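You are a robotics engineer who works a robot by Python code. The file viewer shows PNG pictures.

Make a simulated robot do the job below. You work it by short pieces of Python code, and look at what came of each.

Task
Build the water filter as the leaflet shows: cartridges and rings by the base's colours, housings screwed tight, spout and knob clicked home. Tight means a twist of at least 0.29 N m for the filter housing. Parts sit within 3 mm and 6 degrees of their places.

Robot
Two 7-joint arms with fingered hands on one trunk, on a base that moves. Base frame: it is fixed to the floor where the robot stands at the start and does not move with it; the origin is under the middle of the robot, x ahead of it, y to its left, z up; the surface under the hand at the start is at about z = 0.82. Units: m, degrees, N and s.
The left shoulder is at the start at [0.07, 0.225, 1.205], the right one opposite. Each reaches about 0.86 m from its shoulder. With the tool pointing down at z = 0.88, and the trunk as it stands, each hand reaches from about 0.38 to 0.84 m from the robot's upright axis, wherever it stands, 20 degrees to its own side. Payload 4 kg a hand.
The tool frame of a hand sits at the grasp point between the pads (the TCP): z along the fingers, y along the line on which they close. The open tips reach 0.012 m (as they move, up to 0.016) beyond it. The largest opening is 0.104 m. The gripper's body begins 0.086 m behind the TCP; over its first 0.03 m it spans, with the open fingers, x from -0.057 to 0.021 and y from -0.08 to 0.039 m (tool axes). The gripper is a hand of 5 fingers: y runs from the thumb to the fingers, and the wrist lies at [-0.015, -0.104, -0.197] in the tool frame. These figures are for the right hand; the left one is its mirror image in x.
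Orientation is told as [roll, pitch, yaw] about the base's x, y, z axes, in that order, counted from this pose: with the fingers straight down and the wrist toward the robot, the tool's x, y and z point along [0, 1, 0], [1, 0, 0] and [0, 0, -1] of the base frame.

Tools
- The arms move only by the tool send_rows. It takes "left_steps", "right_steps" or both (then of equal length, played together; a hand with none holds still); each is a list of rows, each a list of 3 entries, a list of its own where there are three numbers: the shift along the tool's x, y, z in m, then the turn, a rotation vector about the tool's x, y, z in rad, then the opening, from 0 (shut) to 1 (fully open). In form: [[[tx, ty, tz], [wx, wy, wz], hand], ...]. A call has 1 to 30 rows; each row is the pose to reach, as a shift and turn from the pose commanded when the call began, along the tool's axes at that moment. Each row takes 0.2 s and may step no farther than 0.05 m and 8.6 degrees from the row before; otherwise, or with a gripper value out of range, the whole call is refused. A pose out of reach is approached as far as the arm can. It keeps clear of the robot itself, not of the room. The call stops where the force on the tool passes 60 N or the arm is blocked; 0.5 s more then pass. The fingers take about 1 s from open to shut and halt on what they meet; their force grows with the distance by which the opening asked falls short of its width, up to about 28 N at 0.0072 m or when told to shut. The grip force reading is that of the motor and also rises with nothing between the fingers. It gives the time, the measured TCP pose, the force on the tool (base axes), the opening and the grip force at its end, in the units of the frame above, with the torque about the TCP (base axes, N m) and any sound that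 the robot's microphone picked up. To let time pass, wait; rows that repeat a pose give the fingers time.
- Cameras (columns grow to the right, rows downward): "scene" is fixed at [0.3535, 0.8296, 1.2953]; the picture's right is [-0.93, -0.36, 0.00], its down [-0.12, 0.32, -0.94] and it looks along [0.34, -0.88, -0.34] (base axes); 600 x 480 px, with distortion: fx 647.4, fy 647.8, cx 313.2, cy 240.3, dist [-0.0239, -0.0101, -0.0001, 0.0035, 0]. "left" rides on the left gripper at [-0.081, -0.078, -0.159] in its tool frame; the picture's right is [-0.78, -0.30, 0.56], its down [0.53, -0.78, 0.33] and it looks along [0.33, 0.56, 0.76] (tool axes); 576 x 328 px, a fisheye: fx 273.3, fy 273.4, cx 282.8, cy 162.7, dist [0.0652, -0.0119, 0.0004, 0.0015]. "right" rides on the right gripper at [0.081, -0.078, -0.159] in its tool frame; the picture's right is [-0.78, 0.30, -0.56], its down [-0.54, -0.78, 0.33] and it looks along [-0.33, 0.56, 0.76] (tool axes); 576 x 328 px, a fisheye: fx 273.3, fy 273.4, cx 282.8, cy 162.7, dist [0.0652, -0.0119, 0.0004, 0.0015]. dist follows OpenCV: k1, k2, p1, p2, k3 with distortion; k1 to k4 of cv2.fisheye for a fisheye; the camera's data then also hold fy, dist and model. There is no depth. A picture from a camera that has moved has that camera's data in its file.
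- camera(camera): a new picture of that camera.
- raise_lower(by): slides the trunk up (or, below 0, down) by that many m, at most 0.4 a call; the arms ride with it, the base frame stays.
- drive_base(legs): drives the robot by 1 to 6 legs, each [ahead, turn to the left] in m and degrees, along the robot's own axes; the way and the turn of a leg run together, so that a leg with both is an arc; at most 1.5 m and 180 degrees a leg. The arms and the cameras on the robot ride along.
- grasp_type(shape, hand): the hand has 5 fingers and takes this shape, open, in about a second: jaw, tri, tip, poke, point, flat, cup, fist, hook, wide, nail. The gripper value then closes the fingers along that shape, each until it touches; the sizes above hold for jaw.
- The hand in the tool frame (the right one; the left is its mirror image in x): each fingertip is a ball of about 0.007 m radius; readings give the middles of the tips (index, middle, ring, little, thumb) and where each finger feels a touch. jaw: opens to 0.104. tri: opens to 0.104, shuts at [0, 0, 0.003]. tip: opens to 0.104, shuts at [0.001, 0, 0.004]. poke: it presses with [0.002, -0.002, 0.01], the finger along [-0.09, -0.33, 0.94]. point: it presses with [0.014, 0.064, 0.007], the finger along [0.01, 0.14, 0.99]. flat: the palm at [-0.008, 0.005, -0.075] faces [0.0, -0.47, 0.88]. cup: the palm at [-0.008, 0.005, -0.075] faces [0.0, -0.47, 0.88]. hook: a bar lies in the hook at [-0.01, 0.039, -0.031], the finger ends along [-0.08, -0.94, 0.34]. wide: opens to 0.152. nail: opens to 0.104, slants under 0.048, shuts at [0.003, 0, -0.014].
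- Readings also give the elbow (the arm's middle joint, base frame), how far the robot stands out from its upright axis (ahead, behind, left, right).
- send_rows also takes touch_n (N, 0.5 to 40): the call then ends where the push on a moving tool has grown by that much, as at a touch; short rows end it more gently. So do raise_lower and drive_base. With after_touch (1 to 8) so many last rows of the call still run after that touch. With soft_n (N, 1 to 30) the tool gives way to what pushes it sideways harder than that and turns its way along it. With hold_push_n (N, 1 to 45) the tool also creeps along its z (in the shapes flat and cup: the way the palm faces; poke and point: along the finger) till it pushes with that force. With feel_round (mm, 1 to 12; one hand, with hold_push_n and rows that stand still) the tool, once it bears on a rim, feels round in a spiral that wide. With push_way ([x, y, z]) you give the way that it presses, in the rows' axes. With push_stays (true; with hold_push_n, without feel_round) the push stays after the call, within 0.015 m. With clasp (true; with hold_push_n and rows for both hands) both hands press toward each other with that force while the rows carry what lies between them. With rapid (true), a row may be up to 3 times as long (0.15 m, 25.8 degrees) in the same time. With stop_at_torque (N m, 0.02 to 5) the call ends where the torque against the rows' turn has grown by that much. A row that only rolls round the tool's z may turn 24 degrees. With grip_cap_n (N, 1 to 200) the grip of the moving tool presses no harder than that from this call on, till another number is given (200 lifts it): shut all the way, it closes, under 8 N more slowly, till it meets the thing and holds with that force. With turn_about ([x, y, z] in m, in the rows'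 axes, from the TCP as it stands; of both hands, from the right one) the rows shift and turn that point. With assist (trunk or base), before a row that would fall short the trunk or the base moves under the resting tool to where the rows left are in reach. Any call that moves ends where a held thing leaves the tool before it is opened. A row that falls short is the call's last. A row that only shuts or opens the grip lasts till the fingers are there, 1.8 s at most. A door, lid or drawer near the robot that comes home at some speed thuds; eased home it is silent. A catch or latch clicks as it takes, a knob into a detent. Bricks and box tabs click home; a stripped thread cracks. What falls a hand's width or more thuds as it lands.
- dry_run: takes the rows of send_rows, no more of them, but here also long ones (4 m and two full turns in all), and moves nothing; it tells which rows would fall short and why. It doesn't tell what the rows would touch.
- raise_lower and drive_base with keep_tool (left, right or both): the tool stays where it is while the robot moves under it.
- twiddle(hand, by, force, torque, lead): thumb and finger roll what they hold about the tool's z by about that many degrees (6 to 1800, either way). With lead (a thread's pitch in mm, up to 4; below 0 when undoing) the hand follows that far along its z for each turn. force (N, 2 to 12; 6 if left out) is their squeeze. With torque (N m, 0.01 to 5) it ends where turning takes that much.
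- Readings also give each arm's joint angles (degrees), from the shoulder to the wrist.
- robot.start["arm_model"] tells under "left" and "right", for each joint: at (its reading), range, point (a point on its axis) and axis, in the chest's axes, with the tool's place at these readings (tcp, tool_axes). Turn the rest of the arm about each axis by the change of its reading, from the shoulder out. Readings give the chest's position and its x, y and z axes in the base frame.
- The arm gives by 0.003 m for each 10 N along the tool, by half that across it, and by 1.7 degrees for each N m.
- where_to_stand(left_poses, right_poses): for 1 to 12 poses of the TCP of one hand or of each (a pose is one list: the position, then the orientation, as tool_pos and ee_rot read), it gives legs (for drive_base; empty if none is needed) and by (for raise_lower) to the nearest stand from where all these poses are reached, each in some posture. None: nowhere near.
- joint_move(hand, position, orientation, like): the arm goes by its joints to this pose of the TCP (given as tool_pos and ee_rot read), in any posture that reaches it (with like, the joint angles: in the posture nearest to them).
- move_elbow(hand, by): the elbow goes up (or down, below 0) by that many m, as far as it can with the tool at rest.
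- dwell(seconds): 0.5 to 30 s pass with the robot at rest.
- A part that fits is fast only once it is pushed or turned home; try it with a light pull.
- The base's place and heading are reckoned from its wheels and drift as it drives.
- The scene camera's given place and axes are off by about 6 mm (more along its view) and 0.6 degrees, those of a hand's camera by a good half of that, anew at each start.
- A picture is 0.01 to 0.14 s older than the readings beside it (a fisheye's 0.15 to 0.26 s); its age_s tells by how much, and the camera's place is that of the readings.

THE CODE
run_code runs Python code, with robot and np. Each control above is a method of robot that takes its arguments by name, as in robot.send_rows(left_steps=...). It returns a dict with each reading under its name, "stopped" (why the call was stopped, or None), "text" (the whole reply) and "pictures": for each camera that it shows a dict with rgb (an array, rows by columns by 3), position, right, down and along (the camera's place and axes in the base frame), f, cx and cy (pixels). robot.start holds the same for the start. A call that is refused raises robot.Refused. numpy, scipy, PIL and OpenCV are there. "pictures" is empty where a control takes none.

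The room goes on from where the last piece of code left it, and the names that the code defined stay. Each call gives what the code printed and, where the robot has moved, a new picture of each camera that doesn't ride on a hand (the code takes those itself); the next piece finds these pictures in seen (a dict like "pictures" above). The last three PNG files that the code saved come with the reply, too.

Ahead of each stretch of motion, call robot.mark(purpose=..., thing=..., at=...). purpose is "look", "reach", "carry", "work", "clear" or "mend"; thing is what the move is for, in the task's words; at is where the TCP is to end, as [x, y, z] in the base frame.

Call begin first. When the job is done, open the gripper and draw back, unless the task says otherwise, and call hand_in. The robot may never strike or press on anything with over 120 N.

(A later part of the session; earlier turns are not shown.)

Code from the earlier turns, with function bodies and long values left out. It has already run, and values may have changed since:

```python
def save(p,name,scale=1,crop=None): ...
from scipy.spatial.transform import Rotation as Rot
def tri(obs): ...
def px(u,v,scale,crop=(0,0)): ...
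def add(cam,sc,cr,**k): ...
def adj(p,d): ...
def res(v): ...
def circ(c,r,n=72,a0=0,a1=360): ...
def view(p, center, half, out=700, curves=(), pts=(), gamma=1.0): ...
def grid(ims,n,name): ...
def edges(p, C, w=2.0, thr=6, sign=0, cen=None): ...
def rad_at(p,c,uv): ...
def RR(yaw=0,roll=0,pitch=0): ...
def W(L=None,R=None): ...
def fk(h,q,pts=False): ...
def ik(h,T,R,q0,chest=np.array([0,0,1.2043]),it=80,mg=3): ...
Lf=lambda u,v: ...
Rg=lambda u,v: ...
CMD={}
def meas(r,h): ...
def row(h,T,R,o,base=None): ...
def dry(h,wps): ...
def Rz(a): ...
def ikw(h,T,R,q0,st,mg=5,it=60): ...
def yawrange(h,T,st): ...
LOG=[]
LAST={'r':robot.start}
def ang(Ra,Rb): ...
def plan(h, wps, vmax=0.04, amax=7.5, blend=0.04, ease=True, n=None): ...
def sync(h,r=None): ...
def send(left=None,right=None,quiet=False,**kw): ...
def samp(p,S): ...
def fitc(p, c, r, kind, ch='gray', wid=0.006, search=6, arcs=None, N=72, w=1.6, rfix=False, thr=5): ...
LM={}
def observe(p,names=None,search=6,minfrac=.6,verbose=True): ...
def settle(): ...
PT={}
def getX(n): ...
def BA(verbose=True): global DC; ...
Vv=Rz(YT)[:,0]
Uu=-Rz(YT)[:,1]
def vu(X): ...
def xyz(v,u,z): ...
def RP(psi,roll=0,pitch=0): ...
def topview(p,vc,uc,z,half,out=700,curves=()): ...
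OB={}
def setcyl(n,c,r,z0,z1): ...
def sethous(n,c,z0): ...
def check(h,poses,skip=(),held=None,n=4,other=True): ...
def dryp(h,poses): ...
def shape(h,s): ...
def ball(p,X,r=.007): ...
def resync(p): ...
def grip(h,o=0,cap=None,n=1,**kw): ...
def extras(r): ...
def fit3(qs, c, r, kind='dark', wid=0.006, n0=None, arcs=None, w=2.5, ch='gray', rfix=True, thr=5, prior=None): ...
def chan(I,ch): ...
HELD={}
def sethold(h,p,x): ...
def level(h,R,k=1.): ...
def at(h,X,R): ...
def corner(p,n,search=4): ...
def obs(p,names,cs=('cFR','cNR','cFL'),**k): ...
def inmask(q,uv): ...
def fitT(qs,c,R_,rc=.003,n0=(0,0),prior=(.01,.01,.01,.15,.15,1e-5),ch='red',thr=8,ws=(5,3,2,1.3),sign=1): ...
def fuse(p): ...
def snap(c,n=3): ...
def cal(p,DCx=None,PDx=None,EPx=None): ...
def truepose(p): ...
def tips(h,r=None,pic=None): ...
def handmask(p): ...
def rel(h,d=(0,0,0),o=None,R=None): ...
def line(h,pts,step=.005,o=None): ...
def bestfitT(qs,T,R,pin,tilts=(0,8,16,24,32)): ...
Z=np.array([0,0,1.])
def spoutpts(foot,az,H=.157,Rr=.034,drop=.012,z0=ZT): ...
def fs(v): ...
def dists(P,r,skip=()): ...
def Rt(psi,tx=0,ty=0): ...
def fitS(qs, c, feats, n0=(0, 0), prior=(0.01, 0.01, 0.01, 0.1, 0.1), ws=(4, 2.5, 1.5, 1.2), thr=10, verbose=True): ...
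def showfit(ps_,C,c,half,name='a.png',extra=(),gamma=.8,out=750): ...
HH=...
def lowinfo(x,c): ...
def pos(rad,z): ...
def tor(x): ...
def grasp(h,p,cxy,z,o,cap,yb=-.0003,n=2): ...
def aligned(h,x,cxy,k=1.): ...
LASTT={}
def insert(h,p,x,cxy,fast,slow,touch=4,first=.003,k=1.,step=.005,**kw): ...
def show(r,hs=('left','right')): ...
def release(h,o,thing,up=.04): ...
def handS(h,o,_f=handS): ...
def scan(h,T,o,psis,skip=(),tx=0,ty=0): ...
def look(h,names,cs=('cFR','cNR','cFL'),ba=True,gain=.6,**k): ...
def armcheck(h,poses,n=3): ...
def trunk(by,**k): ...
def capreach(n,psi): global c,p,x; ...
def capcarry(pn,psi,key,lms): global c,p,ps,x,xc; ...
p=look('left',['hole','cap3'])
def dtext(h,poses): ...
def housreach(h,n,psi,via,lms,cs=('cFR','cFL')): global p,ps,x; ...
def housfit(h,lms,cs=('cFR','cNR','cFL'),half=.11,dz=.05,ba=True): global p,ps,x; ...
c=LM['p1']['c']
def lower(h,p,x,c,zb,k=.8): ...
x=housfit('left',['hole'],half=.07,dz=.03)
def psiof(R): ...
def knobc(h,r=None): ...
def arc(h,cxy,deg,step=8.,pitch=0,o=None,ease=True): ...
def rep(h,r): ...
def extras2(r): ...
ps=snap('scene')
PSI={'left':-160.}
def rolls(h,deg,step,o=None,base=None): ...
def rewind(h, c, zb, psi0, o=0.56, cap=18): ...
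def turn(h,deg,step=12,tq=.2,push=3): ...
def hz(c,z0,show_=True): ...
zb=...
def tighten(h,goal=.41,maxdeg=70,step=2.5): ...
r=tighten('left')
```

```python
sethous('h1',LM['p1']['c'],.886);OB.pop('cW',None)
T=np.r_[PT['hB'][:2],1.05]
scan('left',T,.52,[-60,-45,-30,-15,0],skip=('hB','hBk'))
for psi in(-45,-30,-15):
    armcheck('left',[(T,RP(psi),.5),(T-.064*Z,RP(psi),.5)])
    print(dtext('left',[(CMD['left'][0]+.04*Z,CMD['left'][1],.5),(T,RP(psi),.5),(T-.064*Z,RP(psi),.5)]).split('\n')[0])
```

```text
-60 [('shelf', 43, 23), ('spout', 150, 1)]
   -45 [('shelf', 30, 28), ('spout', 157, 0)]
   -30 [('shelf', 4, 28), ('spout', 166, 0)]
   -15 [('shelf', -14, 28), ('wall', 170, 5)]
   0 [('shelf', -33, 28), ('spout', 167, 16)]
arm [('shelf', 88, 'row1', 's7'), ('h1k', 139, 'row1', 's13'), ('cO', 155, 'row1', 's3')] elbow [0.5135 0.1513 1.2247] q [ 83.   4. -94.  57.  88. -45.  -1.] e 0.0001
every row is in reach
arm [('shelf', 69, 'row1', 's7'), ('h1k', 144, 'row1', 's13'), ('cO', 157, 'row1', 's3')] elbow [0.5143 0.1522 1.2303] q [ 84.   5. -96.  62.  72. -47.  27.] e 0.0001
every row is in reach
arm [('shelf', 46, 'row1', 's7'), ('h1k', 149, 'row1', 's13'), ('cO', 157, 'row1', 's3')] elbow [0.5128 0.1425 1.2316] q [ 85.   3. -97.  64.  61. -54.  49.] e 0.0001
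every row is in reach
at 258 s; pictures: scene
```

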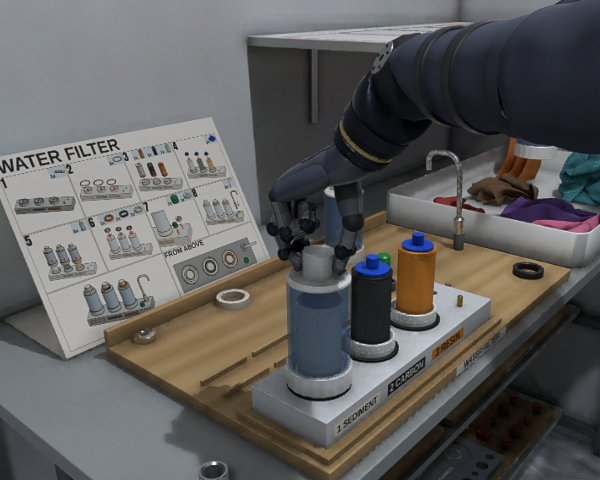

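```python
release('left',.52,'first housing')
a=CMD['left'][0]
housreach('left','hB',-55,[(a+[0,0,.05],None,.52),(np.r_[PT['hB'][:2]*.7+a[:2]*.3,1.065],RP(-50),.52)],['rW'],cs=('cFR',))
```

```text
clearance [('h1k', 9, 'row0', 's0'), ('hBk', 15, 'row14', 's16'), ('h1', 24, 'row0', 's0'), ('hB', 39, 'row14', 's0')]
arm [('shelf', 97, 'row14', 's7'), ('h1k', 137, 'row15', 's13'), ('cK', 150, 'row15', 's13')] elbow [0.5112 0.1432 1.2177] q [ 82.   3. -91.  51.  97. -49. -20.] e 0.0
dry: every row is in reach
left pos [0.6984, -0.2162, 1.0167] cmd [ 0.7057 -0.2127  1.018 ] rot [-0.3, -0.2, -74.3] F [-0.2, -0.3, -0.4] Tq [0.04, 0.04, 0.0] open 0.0544 grip 0.1 q [84.3, 4.0, -89.4, 54.3, 96.1, -51.1, -18.0] elb [0.5156, 0.1486, 1.2333]
t 262.8 stopped None {"left joints allow a turn about the tool's z of": [30.0, -100.0]}
117 left 
  corners [('cFR', None)]
true-cmd [-7.6 -3.5 -1.6] [-0.22  0.06 -0.86] PD [0. 0. 0. 0. 0. 0.]
fitS [ 0.707  -0.2141  0.8416] tilt [-0.4  0. ] n ['108/171', '92/171'] med 0.26
at 263 s; pictures: scene, a.png
```

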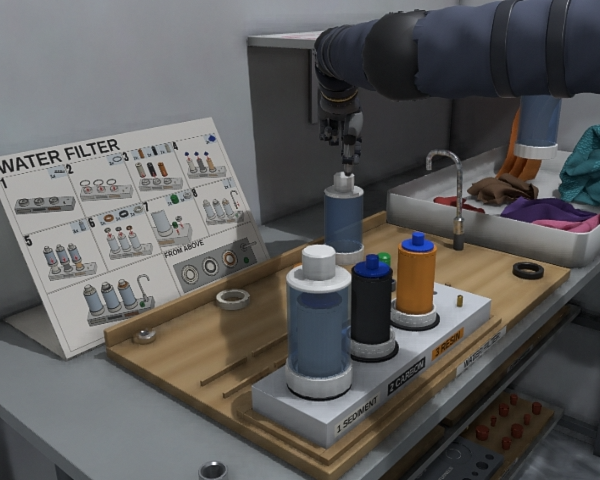

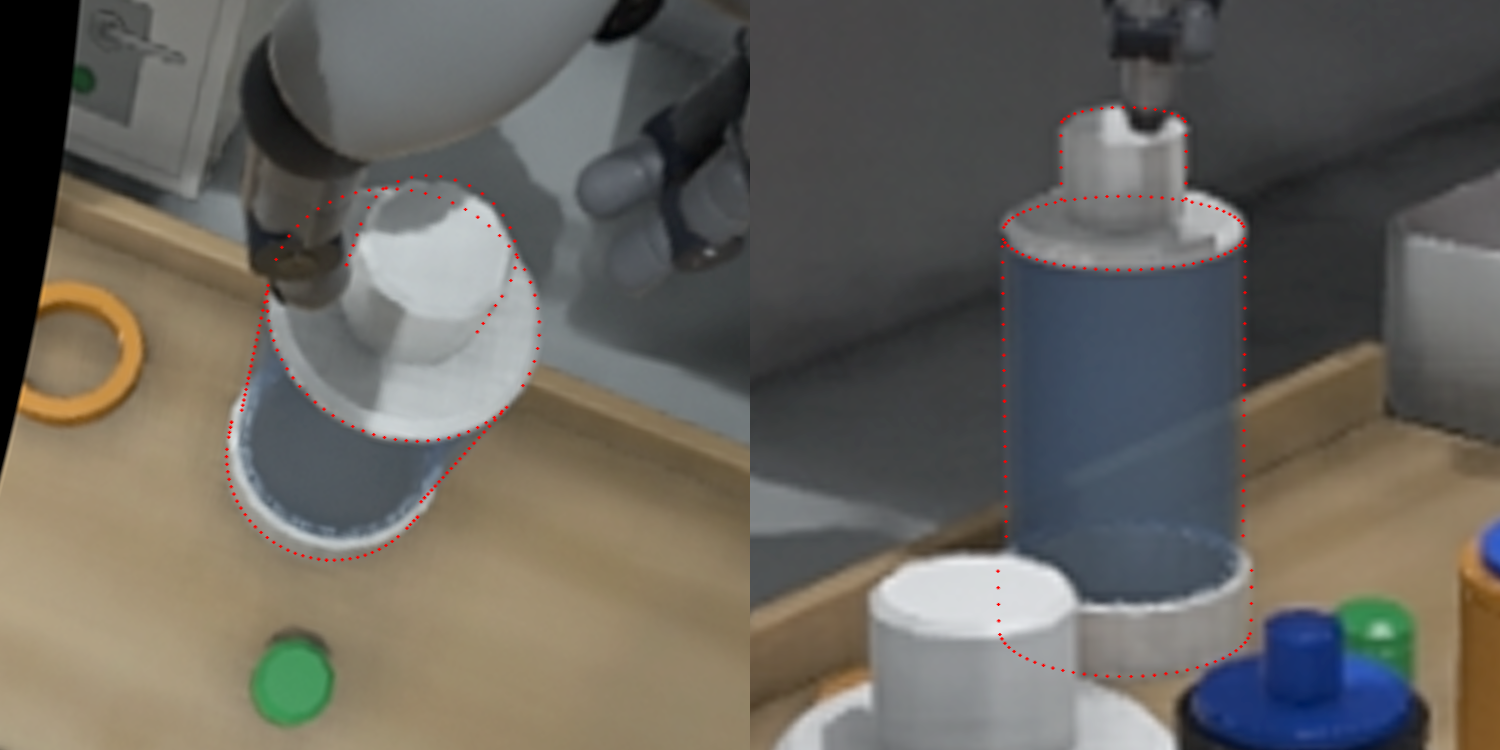

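```python
pB=p;psB=ps
top=x[:3]+Rot.from_rotvec([x[3],x[4],0]).as_matrix()[:,2]*.146
r=grasp('left',p,top[:2],top[2],.48,18,yb=-.0003)
print('knob in tool',knobc('left',r))
HELD['left']=(np.array([0,0,.144]),np.array([0,0,-1.]))
c=LM['p2']['c'];a=CMD['left'][0];R=RP(70);T=at('left',[c[0],c[1],1.010],R)
pp=plan('left',[(a+.045*Z,None),(np.r_[a[:2]+.13*-Uu[:2]-.03*Vv[:2],1.10],RP(-35)),(np.r_[T[:2]+.10*Vv[:2]+.04*Uu[:2],1.178],RP(35)),(T+[0,0,.022],R),(T,R)],blend=.04,vmax=.035)
check('left',pp,held=HH,skip=('hB','hBk'),n=6);print(len(pp));dryp('left',pp)
```

```text
grasp d [ 0.009   0.003  -0.0289]
left pos [0.7096, -0.2136, 0.9891] cmd [ 0.7101 -0.2118  0.9882] rot [-0.2, -0.2, -74.3] F [-0.1, 0.8, 0.0] Tq [-0.02, 0.0, -0.02] open 0.0268 grip 16.6 q [81.2, 2.8, -88.6, 49.9, 96.1, -50.0, -22.4] elb [0.5091, 0.1416, 1.2129]
t 266.0 stopped None {'left_mean force': [0.08, -0.37, 0.04], 'left_touch': [[-0.0064, 0.0165, 0.0051], [0.0076, 0.0143, 0.0031], None, None, [-0.0004, -0.0176, 0.0027]], "left joints allow a turn about the tool's z of": [20.0, -100.0]}
[[-0.0088, 0.0192, 0.0037], [0.0096, 0.0191, 0.0033], [0.025, -0.0075, -0.058], [0.0359, -0.0084, -0.0652], [0.0001, -0.0229, 0.0025]] [[-0.0064, 0.0165, 0.0051], [0.0076, 0.0143, 0.0031], None, None, [-0.0004, -0.0176, 0.0027]]
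knob in tool [ 0.0003 -0.0009]
clearance [('cK', -1, 'row20', 's33'), ('wall', 7, 'row0', 's35'), ('h1', 24, 'row20', 's36'), ('green', 34, 'row0', 's40'), ('rO', 39, 'row0', 's43'), ('cO', 39, 'row20', 's42')]
21
dry: every row is in reach
at 266 s; pictures: scene
```

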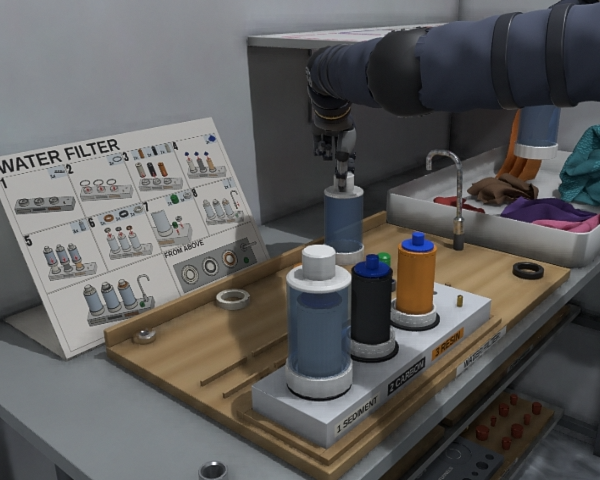

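```python
Tm,Rm=meas(LAST['r'],'left');w=Rot.from_matrix(Rm@CMD['left'][1].T).as_rotvec();print(np.degrees(w));CMD['left'][1]=Rot.from_rotvec(.9*w).as_matrix()@CMD['left'][1]
a=CMD['left'][0]
pp=plan('left',[(a+.045*Z,None),(np.r_[a[:2]+.13*-Uu[:2]-.03*Vv[:2],1.10],RP(-35)),(np.r_[T[:2]+.10*Vv[:2]+.04*Uu[:2],1.178],RP(35)),(T+[0,0,.022],R),(T,R)],blend=.04,vmax=.035)
robot.mark(purpose='carry',thing='filter housing',at=[*c[:2].tolist(),1.042])
OB.pop('hB');OB.pop('hBk')
send(left=pp);x=housfit('left',['hole'])
print('off',(x[:2]-c[:2])*1000)
```

```text
[-0.1579  0.111  -0.4763]
left pos [0.5461, 0.1489, 1.1552] cmd [0.5461 0.1505 1.154 ] rot [0.3, -0.1, 51.3] F [-0.6, 0.5, -0.6] Tq [0.02, 0.02, 0.02] open 0.0254 grip 17.7 q [130.1, 42.8, -116.2, 127.8, 89.7, -103.3, 136.7] elb [0.4237, 0.3776, 1.4237]
t 270.7 stopped None {'left_touch': [[-0.0068, 0.0154, 0.0042], [0.007, 0.0149, 0.0033], None, None, [-0.0012, -0.0179, 0.0028]], "left joints allow a turn about the tool's z of": [290.0, -60.0]}
119 left hole d=[1.  0.8] r=6.8 f=1.00
  corners [('cFR', None), ('cNR', None), ('cFL', None)]
true-cmd [-0.9 -1.8  1.5] [ 0.33  0.17 -0.22] PD [-0.4 -0.3  0.1 -0.7  0.7 -0.4]
fitS [0.544  0.1524 1.0089] tilt [2.1 0.9] n ['31/171', '87/171'] med 0.26
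held (array([0.0024, 0.0017, 0.1467]), array([-0.0285, -0.0157, -0.9995]))
off [-2.1416  1.8815]
at 271 s; pictures: scene, a.png
```

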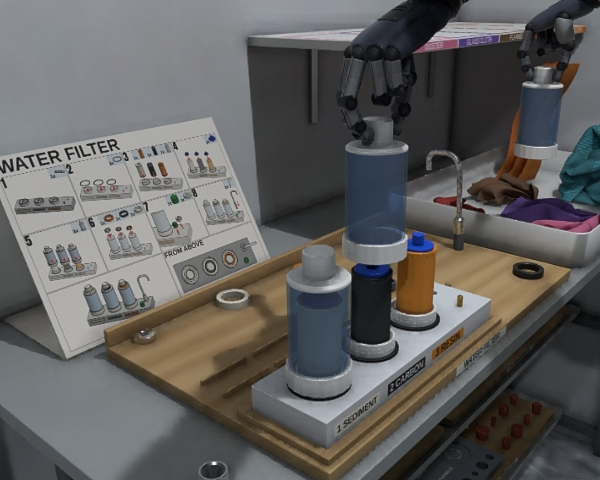

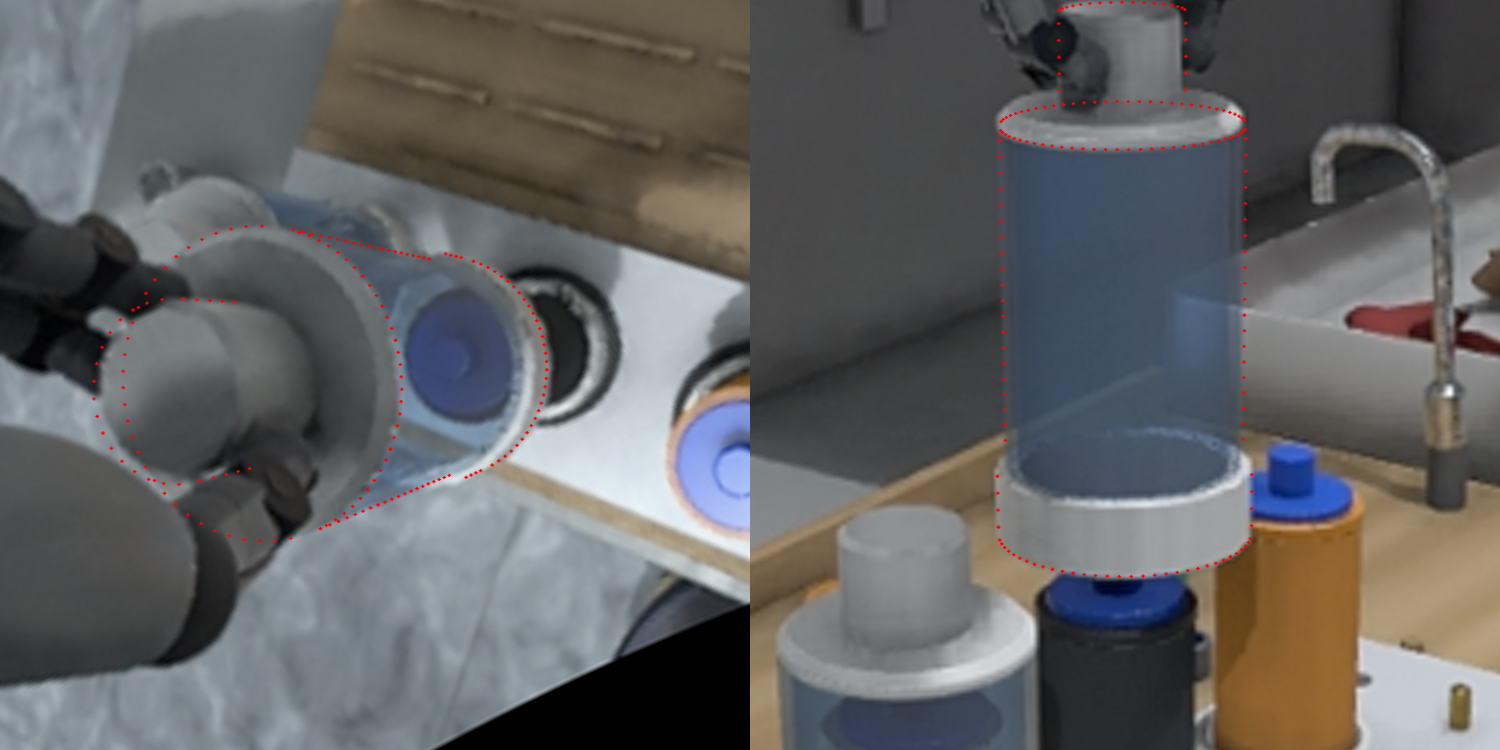

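```python
def lower(h,p,x,c,zb,k=.8,dpsi=0):
    LASTT[h]=truepose(p)[0];T,R=aligned(h,x,c,k);d=x[2]-zb;off=CMD[h][0]-LASTT[h];C=np.r_[c[:2],0]+off*[1,1,0]
    T2=C+Rz(dpsi)@(T-d*Z-C)
    pp=plan(h,[(T-.012*Z,R),(T2,Rz(dpsi)@R)],vmax=.02,blend=.004,amax=7)
    if dryp(h,pp): send(**{h:pp})
lower('left',p,x,c,.912,k=.7,dpsi=30)
x=housfit('left',['hole'],half=.07,dz=.01)
print('off',(x[:2]-c[:2])*1000)
```

```text
dry: every row is in reach
left pos [0.5431, 0.1529, 1.0575] cmd [0.5462 0.1511 1.0581] rot [-1.5, 0.4, 81.6] F [-0.2, -0.5, -1.9] Tq [0.01, 0.0, 0.03] open 0.0248 grip 17.9 q [116.2, 36.2, -122.4, 120.8, 92.3, -101.6, 169.4] elb [0.4731, 0.3384, 1.376]
t 272.9 stopped None {'left_touch': [[-0.0065, 0.0165, 0.0043], [0.0072, 0.0143, 0.0048], None, None, [-0.0012, -0.0179, 0.002]], "left joints allow a turn about the tool's z of": [330.0, -10.0]}
121 left 
  corners [('cFR', None), ('cNR', None), ('cFL', None)]
true-cmd [-2.7  1.6 -0.9] [ 0.25 -0.25  0.06] PD [0. 0. 0. 0. 0. 0.]
fitS [0.5507 0.1427 0.9119] tilt [-3.8 -1.4] n ['23/171', '93/171'] med 0.21
held (array([-0.0049, -0.0078,  0.1456]), array([ 0.0095,  0.0558, -0.9984]))
off [ 4.5502 -7.7825]
at 273 s; pictures: scene, a.png
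```

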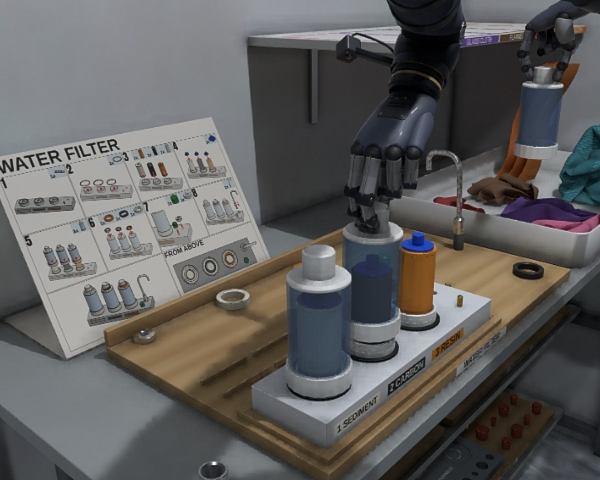

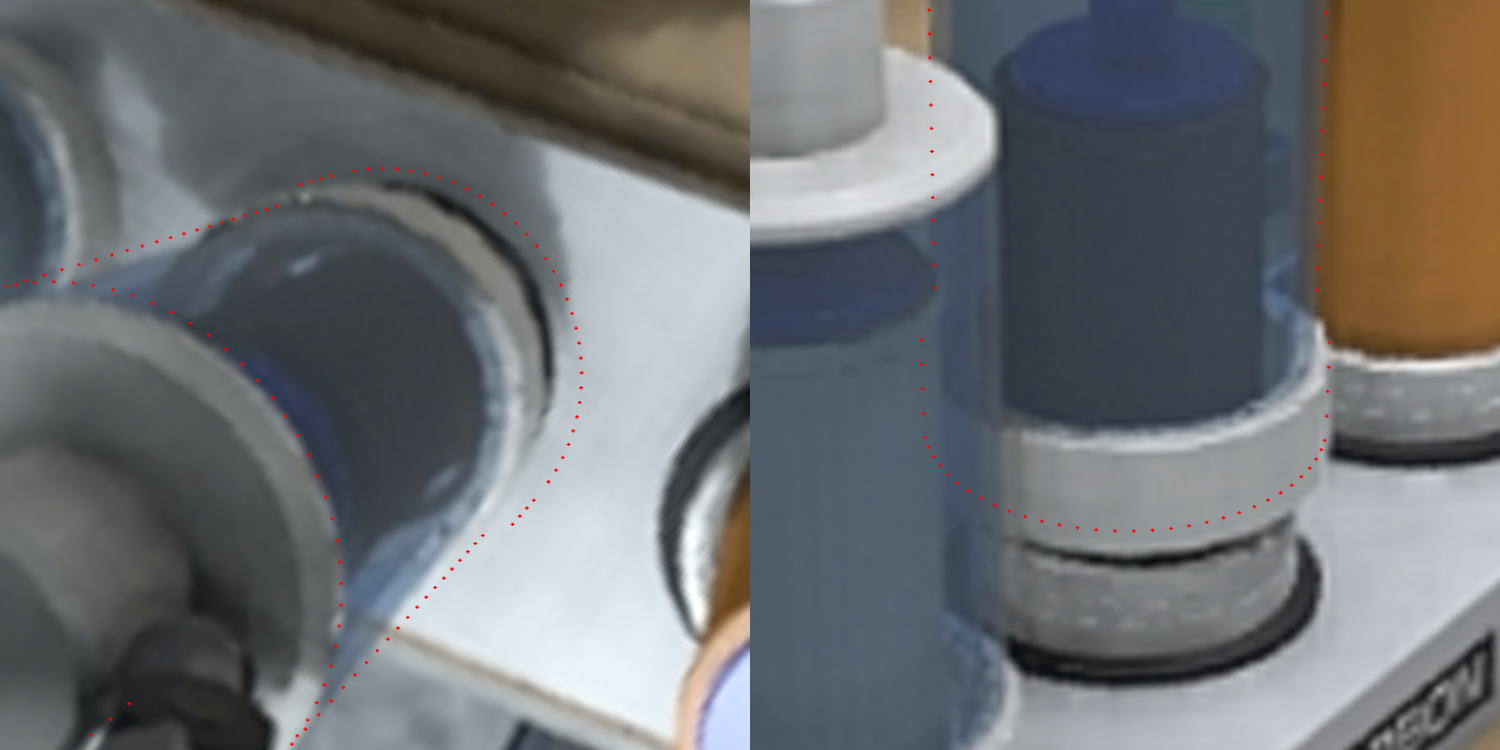

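```python
HELD['left']=(np.array([.0015,.001,.1462]),np.array([-.015,-.008,-1.]))
T,R=truepose(p);n=R@HELD['left'][1]
HOUS2=[('c',.0378,.0005,'near','gray',1),('s',.0378,.003,.019,'gray',0),('s',.0352,.03,.12,'blue',1),('c',.0352,.1235,'near','red',1),('c',.0348,.0222,'near','red',-1),('c',.0178,.1565,'far','gray',0),('s',.018,.134,.153,'gray',0)]
q=cal(p);print(q['mask'].mean())
x0=T+R@HELD['left'][0];print(x0,n)
x,C=fitS([q,cal(ps)],x0,HOUS2,n0=(-n[1],n[0]),prior=(.002,.002,.001,.015,.015),ws=(3,2,1.5,1.2))
print('off',(x[:2]-c[:2])*1000)
O=np.vstack([circ(np.r_[c[:2],.8837],.037),circ(np.r_[c[:2],.900],.030)])
showfit([p,ps],C,x[:3]+.03*Z,.08,extra=[O])
im=p['rgb'].copy();im[q['mask']>0]//=2;save(im,'b.png',2)
```

```text
0.07176808096205962
[0.5457 0.1524 0.911 ] [-0.0104  0.0003  1.0001]
fitS [0.548  0.1506 0.9101] tilt [-0.6 -0.4] n ['80/171', '117/171'] med 0.33
off [1.8314 0.05  ]
at 273 s; pictures: a.png, b.png
```

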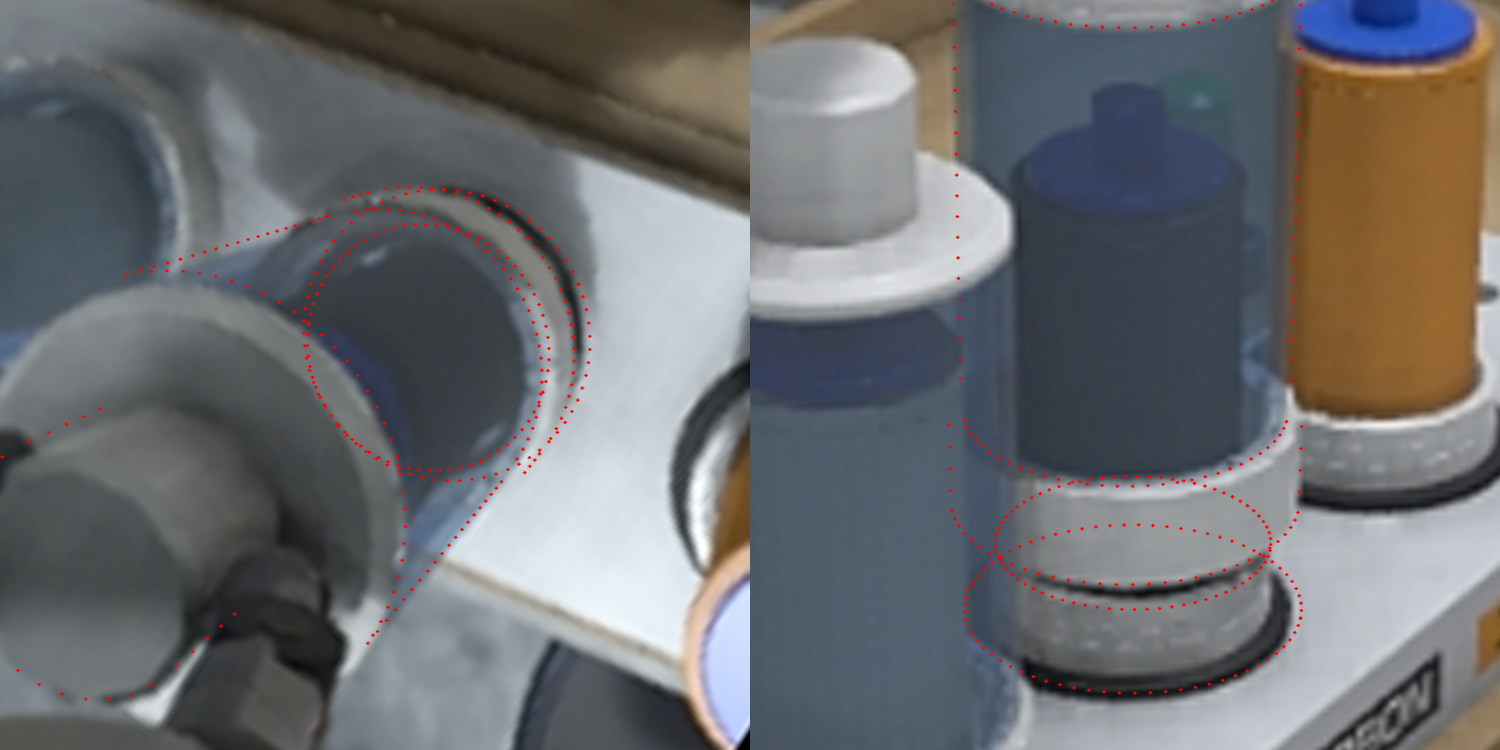

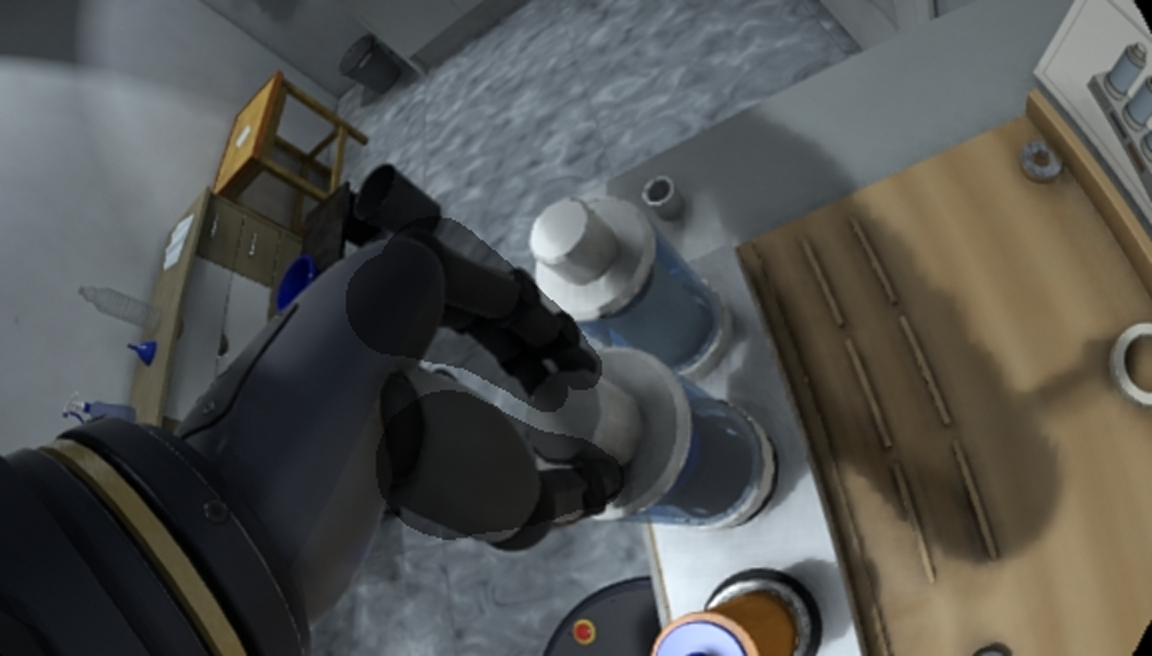

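```python
HOUS=HOUS2;sethold('left',p,x)
r=insert('left',p,x,c,.007,.02,k=.8,touch=5,first=.001)
rep('left',r)
r=settle();rep('left',r)
ps=snap('scene');x2,C=fitS([cal(ps)],np.r_[c[:2],x[2]-(LASTT['left'][2]-r['left_tool_pos'][2])],HOUS,prior=(.001,.001,.002,.01,.01),ws=(3,2,1.5,1.2));showfit([ps],C,np.r_[c[:2],.93],.07)
```

```text
held (array([-0.001 , -0.0005,  0.1472]), array([-0.0172,  0.0017, -0.9998]))
left pos [0.5444, 0.1503, 1.0444] cmd [0.5444 0.1503 1.0444] rot [-0.8, 0.1, 81.6] F [-1.0, 0.6, -2.0] Tq [0.02, -0.01, 0.04] open 0.0248 grip 18.4 q [114.8, 35.0, -123.6, 119.9, 91.7, -100.4, 169.6] elb [0.4761, 0.3303, 1.3742]
t 275.4 stopped stopped in row 8 (left hand): the force on the tool changed by as much as was asked; the commanded pose now lies on the row's line, as far along as the tool got {'left_touch': [[-0.0067, 0.0165, 0.0044], [0.0061, 0.0159, 0.004], None, None, [-0.0011, -0.0188, 0.0035]], "left joints allow a turn about the tool's z of": [330.0, -10.0]}
went down 0.0128 bottom at 0.8973
psi 100.1 z 1.0444 F [-1.0, 0.6, -2.0] None Tq [0.02, -0.01, 0.04] grip 18.4 knob [0.5452 0.1491 1.0409] stop stopped in row 8 (left hand): the force on the tool changed by as much as was asked; the commanded pose now lies on the row's line, as far along as the tool got
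psi 100.1 z 1.0444 F [-2.4, 1.0, -2.5] [-1.74, 0.95, -2.37] Tq [0.01, 0.0, 0.03] grip 17.9 knob [0.5453 0.1491 1.0409] stop None
fitS [0.5466 0.1506 0.8969] tilt [0.8 0.4] n ['121/171'] med 0.2
at 276 s; pictures: scene, a.png
```

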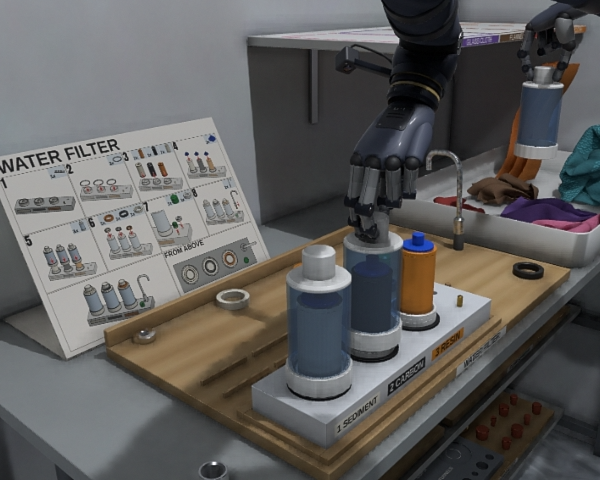

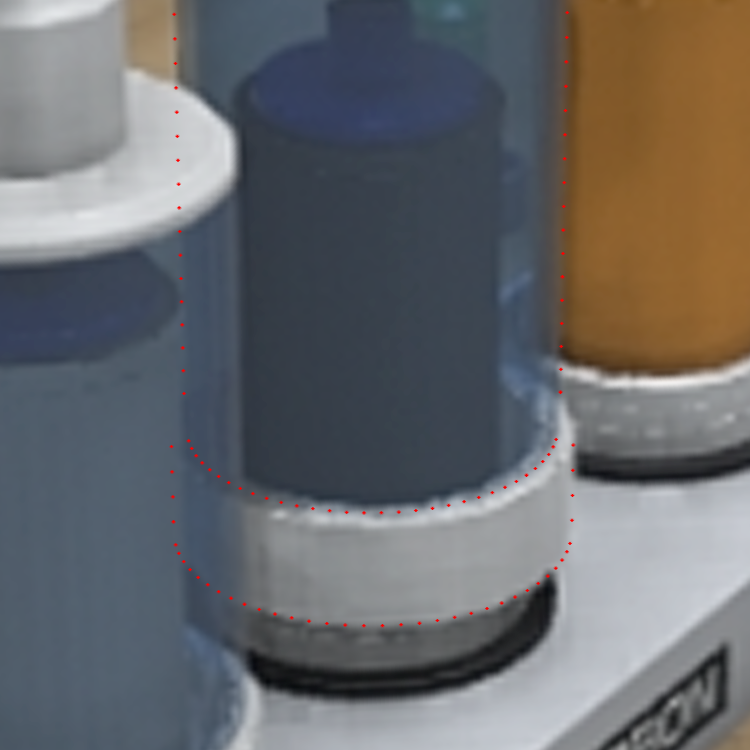

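```python
def turn(h,deg,step=12,tq=.2,push=3,about=None):
    a=psiof(CMD[h][1]);kw={}
    if about is not None: kw['turn_about']=[float(about[0]),float(about[1]),0.]
    r=send(**{h:rolls(h,deg,step)},hold_push_n=push,stop_at_torque=tq,quiet=True,**kw)
    b=psiof(meas(r,h)[1]);d=-((a-b+5)%360-5);PSI[h]+=d;print('turned',round(d,1));rep(h,r);return r
def hz(c,z0,show_=True):
    ps=snap('scene');x2,C=fitS([cal(ps)],np.r_[c[:2],z0],HOUS,prior=(.0002,.0002,.002,.003,.003),ws=(2.5,1.5,1.2))
    if show_: showfit([ps],C,np.r_[c[:2],.90],.06)
    return x2[2]
PSI['left']=100.
kc=(knobc('left',LOG[-1])+knobc('left',LOG[-2]))/2;print(kc)
robot.mark(purpose='work',thing='filter housing',at=[*c[:2].tolist(),1.03])
try: r=turn('left',-295,about=kc)
except robot.Refused as e:
    print('refused',e);r=turn('left',-295)
zb=hz(c,.8935)
```

```text
[-0.0009 -0.0011]
turned -295.1
psi 165.0 z 1.0426 F [-0.7, 1.4, 2.2] None Tq [0.04, 0.09, 0.07] grip 18.2 knob [0.5452 0.1483 1.0391] stop None
fitS [0.5467 0.1506 0.8938] tilt [0.6 0.1] n ['120/171'] med 0.25
at 282 s; pictures: scene, a.png
```

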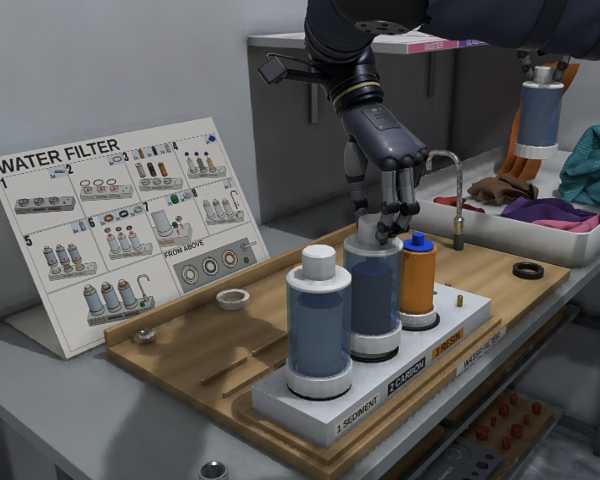

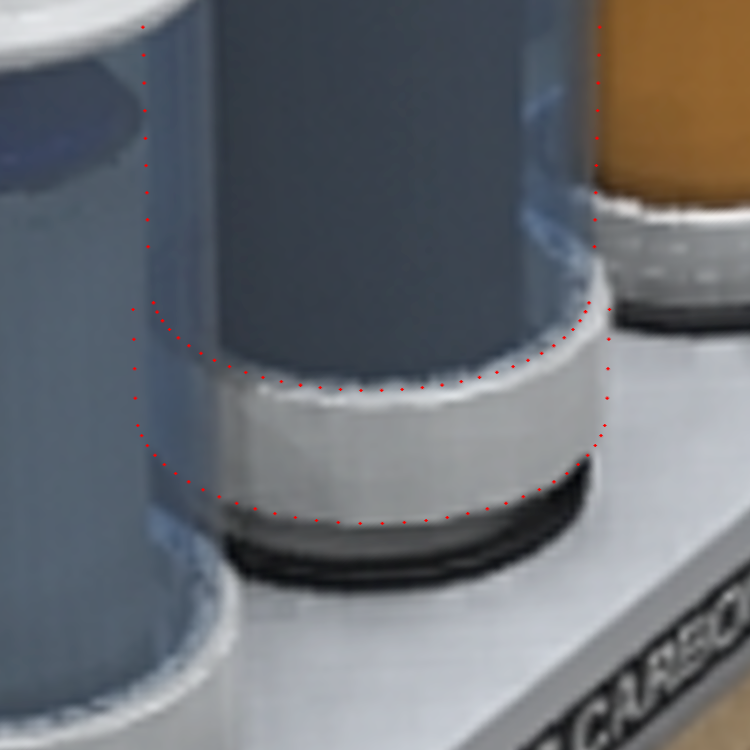

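```python
c2=np.array([.5458,.1499]);tot=295
zb=.8945
for i in range(2):
    r=rewind('left',c2,zb,100)
    if not r: break
    r=turn('left',-295);tot+=295;zb=zb-.0033;hz(c,zb)
    if r['stopped']: break
```

```text
after rewind err [-0.7  0.1  3.9] F [-0.5, -0.2, -0.1] stop None q [109.5, 36.4, -118.7, 118.9, 89.4, -104.3, 169.4]
psi 99.9 z 1.0419 F [0.8, 1.8, 0.3] None Tq [0.07, -0.02, 0.02] grip 18.1 knob [0.5452 0.1491 1.0384] stop None
turned -295.2
psi 164.8 z 1.0385 F [-1.1, 1.6, 0.6] None Tq [0.01, -0.01, 0.05] grip 17.9 knob [0.5456 0.1496 1.035 ] stop None
fitS [0.5463 0.1506 0.8905] tilt [0.7 0.4] n ['117/171'] med 0.25
after rewind err [ 0.3 -0.6 -0.1] F [0.0, 0.4, -1.4] stop None q [109.0, 36.6, -118.2, 118.9, 88.6, -105.0, 169.7]
psi 100.0 z 1.0355 F [-0.3, 1.5, 1.9] None Tq [0.02, 0.0, -0.04] grip 15.1 knob [0.5466 0.1493 1.032 ] stop None
turned -294.7
psi 165.3 z 1.032 F [0.1, 5.1, 3.2] None Tq [0.04, 0.08, 0.05] grip 18.3 knob [0.5451 0.1496 1.0285] stop None
fitS [0.5468 0.1506 0.8873] tilt [0.5 0.1] n ['121/171'] med 0.3
at 308 s; pictures: scene, a.png
```

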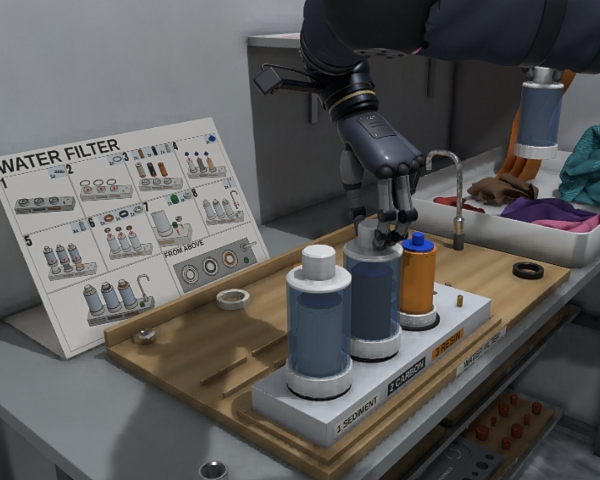

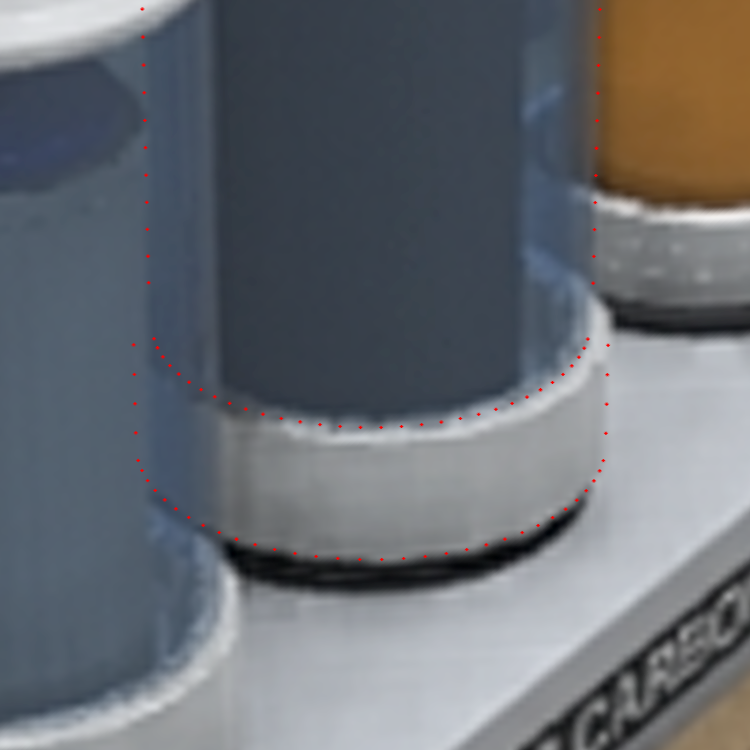

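```python
def lastturn(h,fast,total=30,tq=.15):
    T,R,o=CMD[h];a0=psiof(R);nf=int(round(fast/12))
    a=np.cumsum([7]+[12]*(nf-1)+[8.5]+[5.5]*(total-nf-1))
    r=send(**{h:[(T.copy(),R@Rot.from_euler('z',t,degrees=True).as_matrix(),o) for t in a]},hold_push_n=3,stop_at_torque=tq,quiet=True)
    b=psiof(meas(r,h)[1]);d=-((a0-b+5)%360-5);PSI[h]+=d;print('turned',round(d,1),'of',a[-1]);rep(h,r);return r
zb=.888
r=rewind('left',c2,zb,100,cap=20)
if r:
    r=lastturn('left',180);hz(c,.885)
```

```text
after rewind err [-0.4  1.  -0.7] F [0.9, 0.0, -0.6] stop None q [109.0, 35.5, -118.7, 118.5, 88.9, -105.0, 169.9]
psi 99.9 z 1.0317 F [-0.1, 3.4, -0.8] None Tq [0.04, -0.03, 0.03] grip 19.9 knob [0.5465 0.1504 1.0282] stop None
turned -220.2 of 260.5
psi -120.2 z 1.0311 F [-0.5, 0.3, 0.8] None Tq [-0.03, 0.01, 0.16] grip 20.1 knob [0.5468 0.1505 1.0276] stop stopped in row 24 (left hand): the torque grew by the amount asked; the commanded pose is now the measured one
fitS [0.5464 0.1506 0.8852] tilt [0.3 0.4] n ['122/171'] med 0.34
at 322 s; pictures: scene, a.png
```

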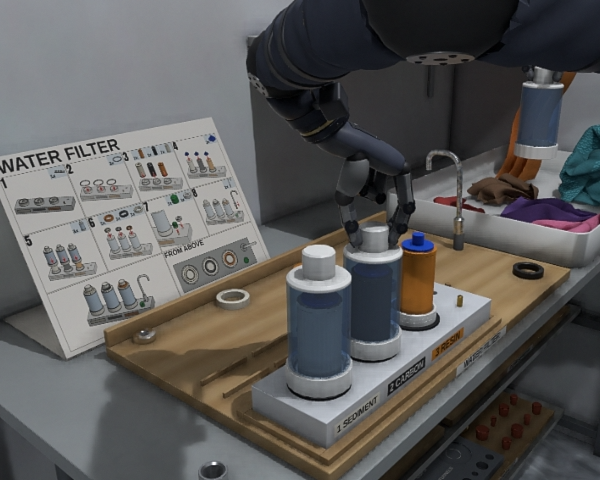

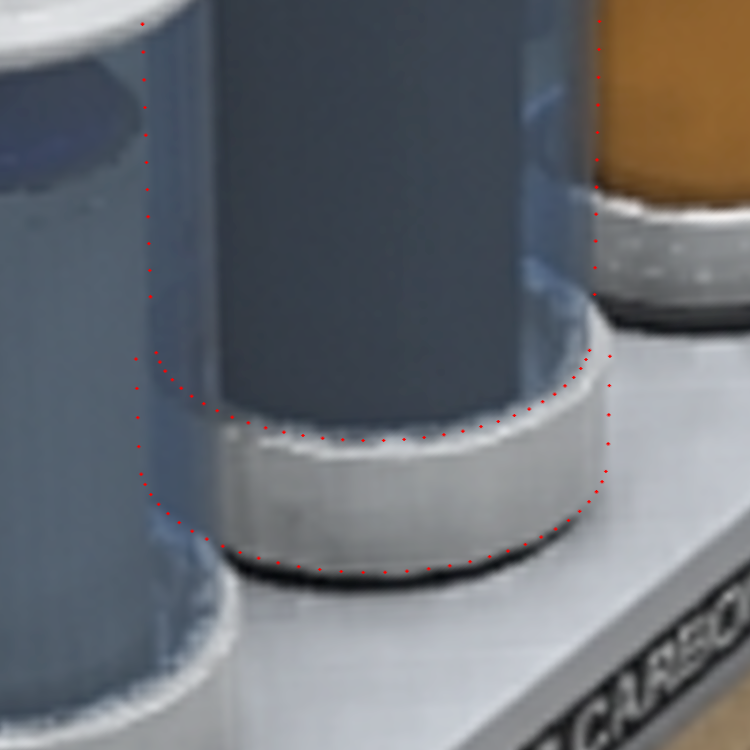

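```python
r=tighten('left',goal=.42,maxdeg=40)
sethous('h2',LM['p2']['c'],.8855);OB.pop('cK',None)
```

```text
from 0.16 turned -8.2
psi -128.4 z 1.0309 F [-1.4, 0.8, 0.8] None Tq [-0.06, 0.01, 0.38] grip 28.0 knob [0.5475 0.1496 1.0274] stop stopped in row 5 (left hand): the torque grew by the amount asked; the commanded pose is now the measured one
[[-0.0098, 0.0191, 0.0041], [0.0101, 0.0184, 0.0039], [0.0248, -0.0044, -0.0661], [0.0374, -0.0051, -0.0711], [-0.0035, -0.0225, 0.0025]]
at 324 s; pictures: scene
```

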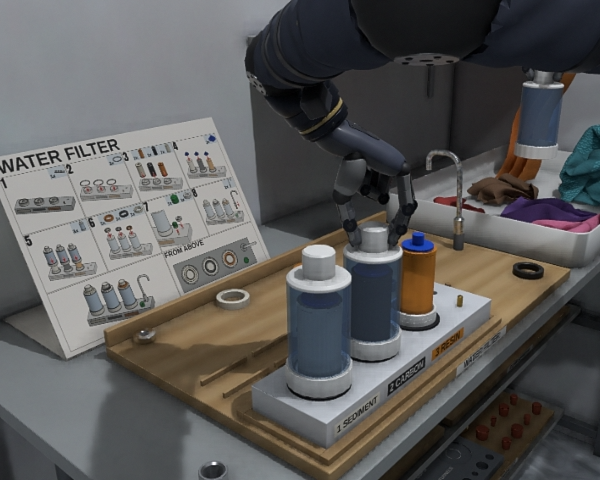

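```python
c=LM['p3']['c'];a=CMD['right'][0]
Ph=np.r_[c[:2],1.165];Pl=np.r_[c[:2],1.035]
for top in (0,30,60,90,120,150):
    poses=[(Ph,RP(top),0),(Pl,RP(top),0)]+[(Pl,RP(s),0) for s in range(top-15,-211,-15)]
    t=dtext('right',poses[:30]);print(top,[round(psiof(p_[1])) for p_ in poses][:30],'\n',t[:600]);print()
```

```text
0 [0, 0, -15, -30, -45, -60, -75, -90, -105, -120, -135, -150, -165, -180, 165, 150] 
 right hand would fall short: row 6, 7, 8, 9, 10, 11, 12, 13, 14, 15, 16 (row 6: the arm would meet the robot's body; short by 0.001 m and 7.0 degrees; another posture of the arm reaches the last pose; with assist the robot looks for a place from which the rows are in reach)
right fingertips at the last pose, as now bent (base frame): [[0.496, 0.063, 1.032], [0.51, 0.076, 1.032], [0.538, 0.068, 1.102], [0.546, 0.076, 1.106], [0.532, 0.038, 1.033]]

30 [30, 30, 15, 0, -15, -30, -45, -60, -75, -90, -105, -120, -135, -150, -165, -180, 165, 150] 
 right hand would fall short: row 8, 9, 10, 11, 12, 13, 14, 15, 16, 17, 18 (row 8: the arm would meet the robot's body; short by 0.001 m and 7.0 degrees; another posture of the arm reaches the last pose; with assist the robot looks for a place from which the rows are in reach)
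right fingertips at the last pose, as now bent (base frame): [[0.496, 0.063, 1.032], [0.51, 0.076, 1.032], [0.538, 0.068, 1.102], [0.546, 0.076, 1.106], [0.532, 0.038, 1.033]]

60 [60, 60, 45, 30, 15, 0, -15, -30, -45, -60, -75, -90, -105, -120, -135, -150, -165, -180, 165, 150] 
 right hand would fall short: row 10, 11, 12, 13, 14, 15, 16, 17, 18, 19, 20 (row 10: the arm would meet the robot's body; short by 0.0 m and 7.0 degrees; another posture of the arm reaches the last pose; with assist the robot looks for a place from which the rows are in reach)
right fingertips at the last pose, as now bent (base frame): [[0.496, 0.063, 1.032], [0.51, 0.076, 1.032], [0.538, 0.068, 1.102], [0.546, 0.076, 1.106], [0.532, 0.038, 1.033]]

90 [90, 90, 75, 60, 45, 30, 15, 0, -15, -30, -45, -60, -75, -90, -105, -120, -135, -150, -165, -180, 165, 150] 
 right hand would fall short: row 12, 13, 14, 15, 16, 17, 18, 19, 20, 21, 22 (row 12: the arm would meet the robot's body; short by 0.0 m and 7.0 degrees; another posture of the arm reaches the last pose; with assist the robot looks for a place from which the rows are in reach)
right fingertips at the last pose, as now bent (base frame): [[0.496, 0.063, 1.032], [0.51, 0.076, 1.032], [0.538, 0.068, 1.102], [0.546, 0.076, 1.106], [0.532, 0.038, 1.033]]

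120 [120, 120, 105, 90, 75, 60, 45, 30, 15, 0, -15, -30, -45, -60, -75, -90, -105, -120, -135, -150, -165, -180, 165, 150] 
 right hand would fall short: row 1, 2, 3, 4, 14, 15, 16, 17, 18, 19, 20, 21, 22, 23, 24 (row 1: joint 7 at its end (1 is at the shoulder); short by 0.13 m and 34.0 degrees; another posture of the arm reaches the last pose; with assist the robot looks for a place from which the rows are in reach)
right fingertips at the last pose, as now bent (base frame): [[0.496, 0.063, 1.032], [0.51, 0.076, 1.032], [0.538, 0.068, 1.102], [0.546, 0.076, 1.106], [0.532, 0.038, 1.033]]

150 [150, 150, 135, 120, 105, 90, 75, 60, 45, 30, 15, 0, -15, -30, -45, -60, -75, -90, -105, -120, -135, -150, -165, -180, 165, 150] 
 right hand would fall short: row 1, 2, 3, 4, 5, 6, 16, 17, 18, 19, 20, 21, 22, 23, 24, 25, 26 (row 1: joint 7 at its end (1 is at the shoulder); short by 0.225 m and 72.0 degrees; another posture of the arm reaches the last pose; with assist the robot looks for a place from which the rows are in reach)
right fingertips at the last pose, as now bent (base frame): [[0.496, 0.063, 1.032], [0.51, 0.076, 1.032], [0.538, 0.068, 1.102], [0.546, 0.076, 1.106], [0.532, 0.038, 1.033]]
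at 324 s; pictures: scene
```

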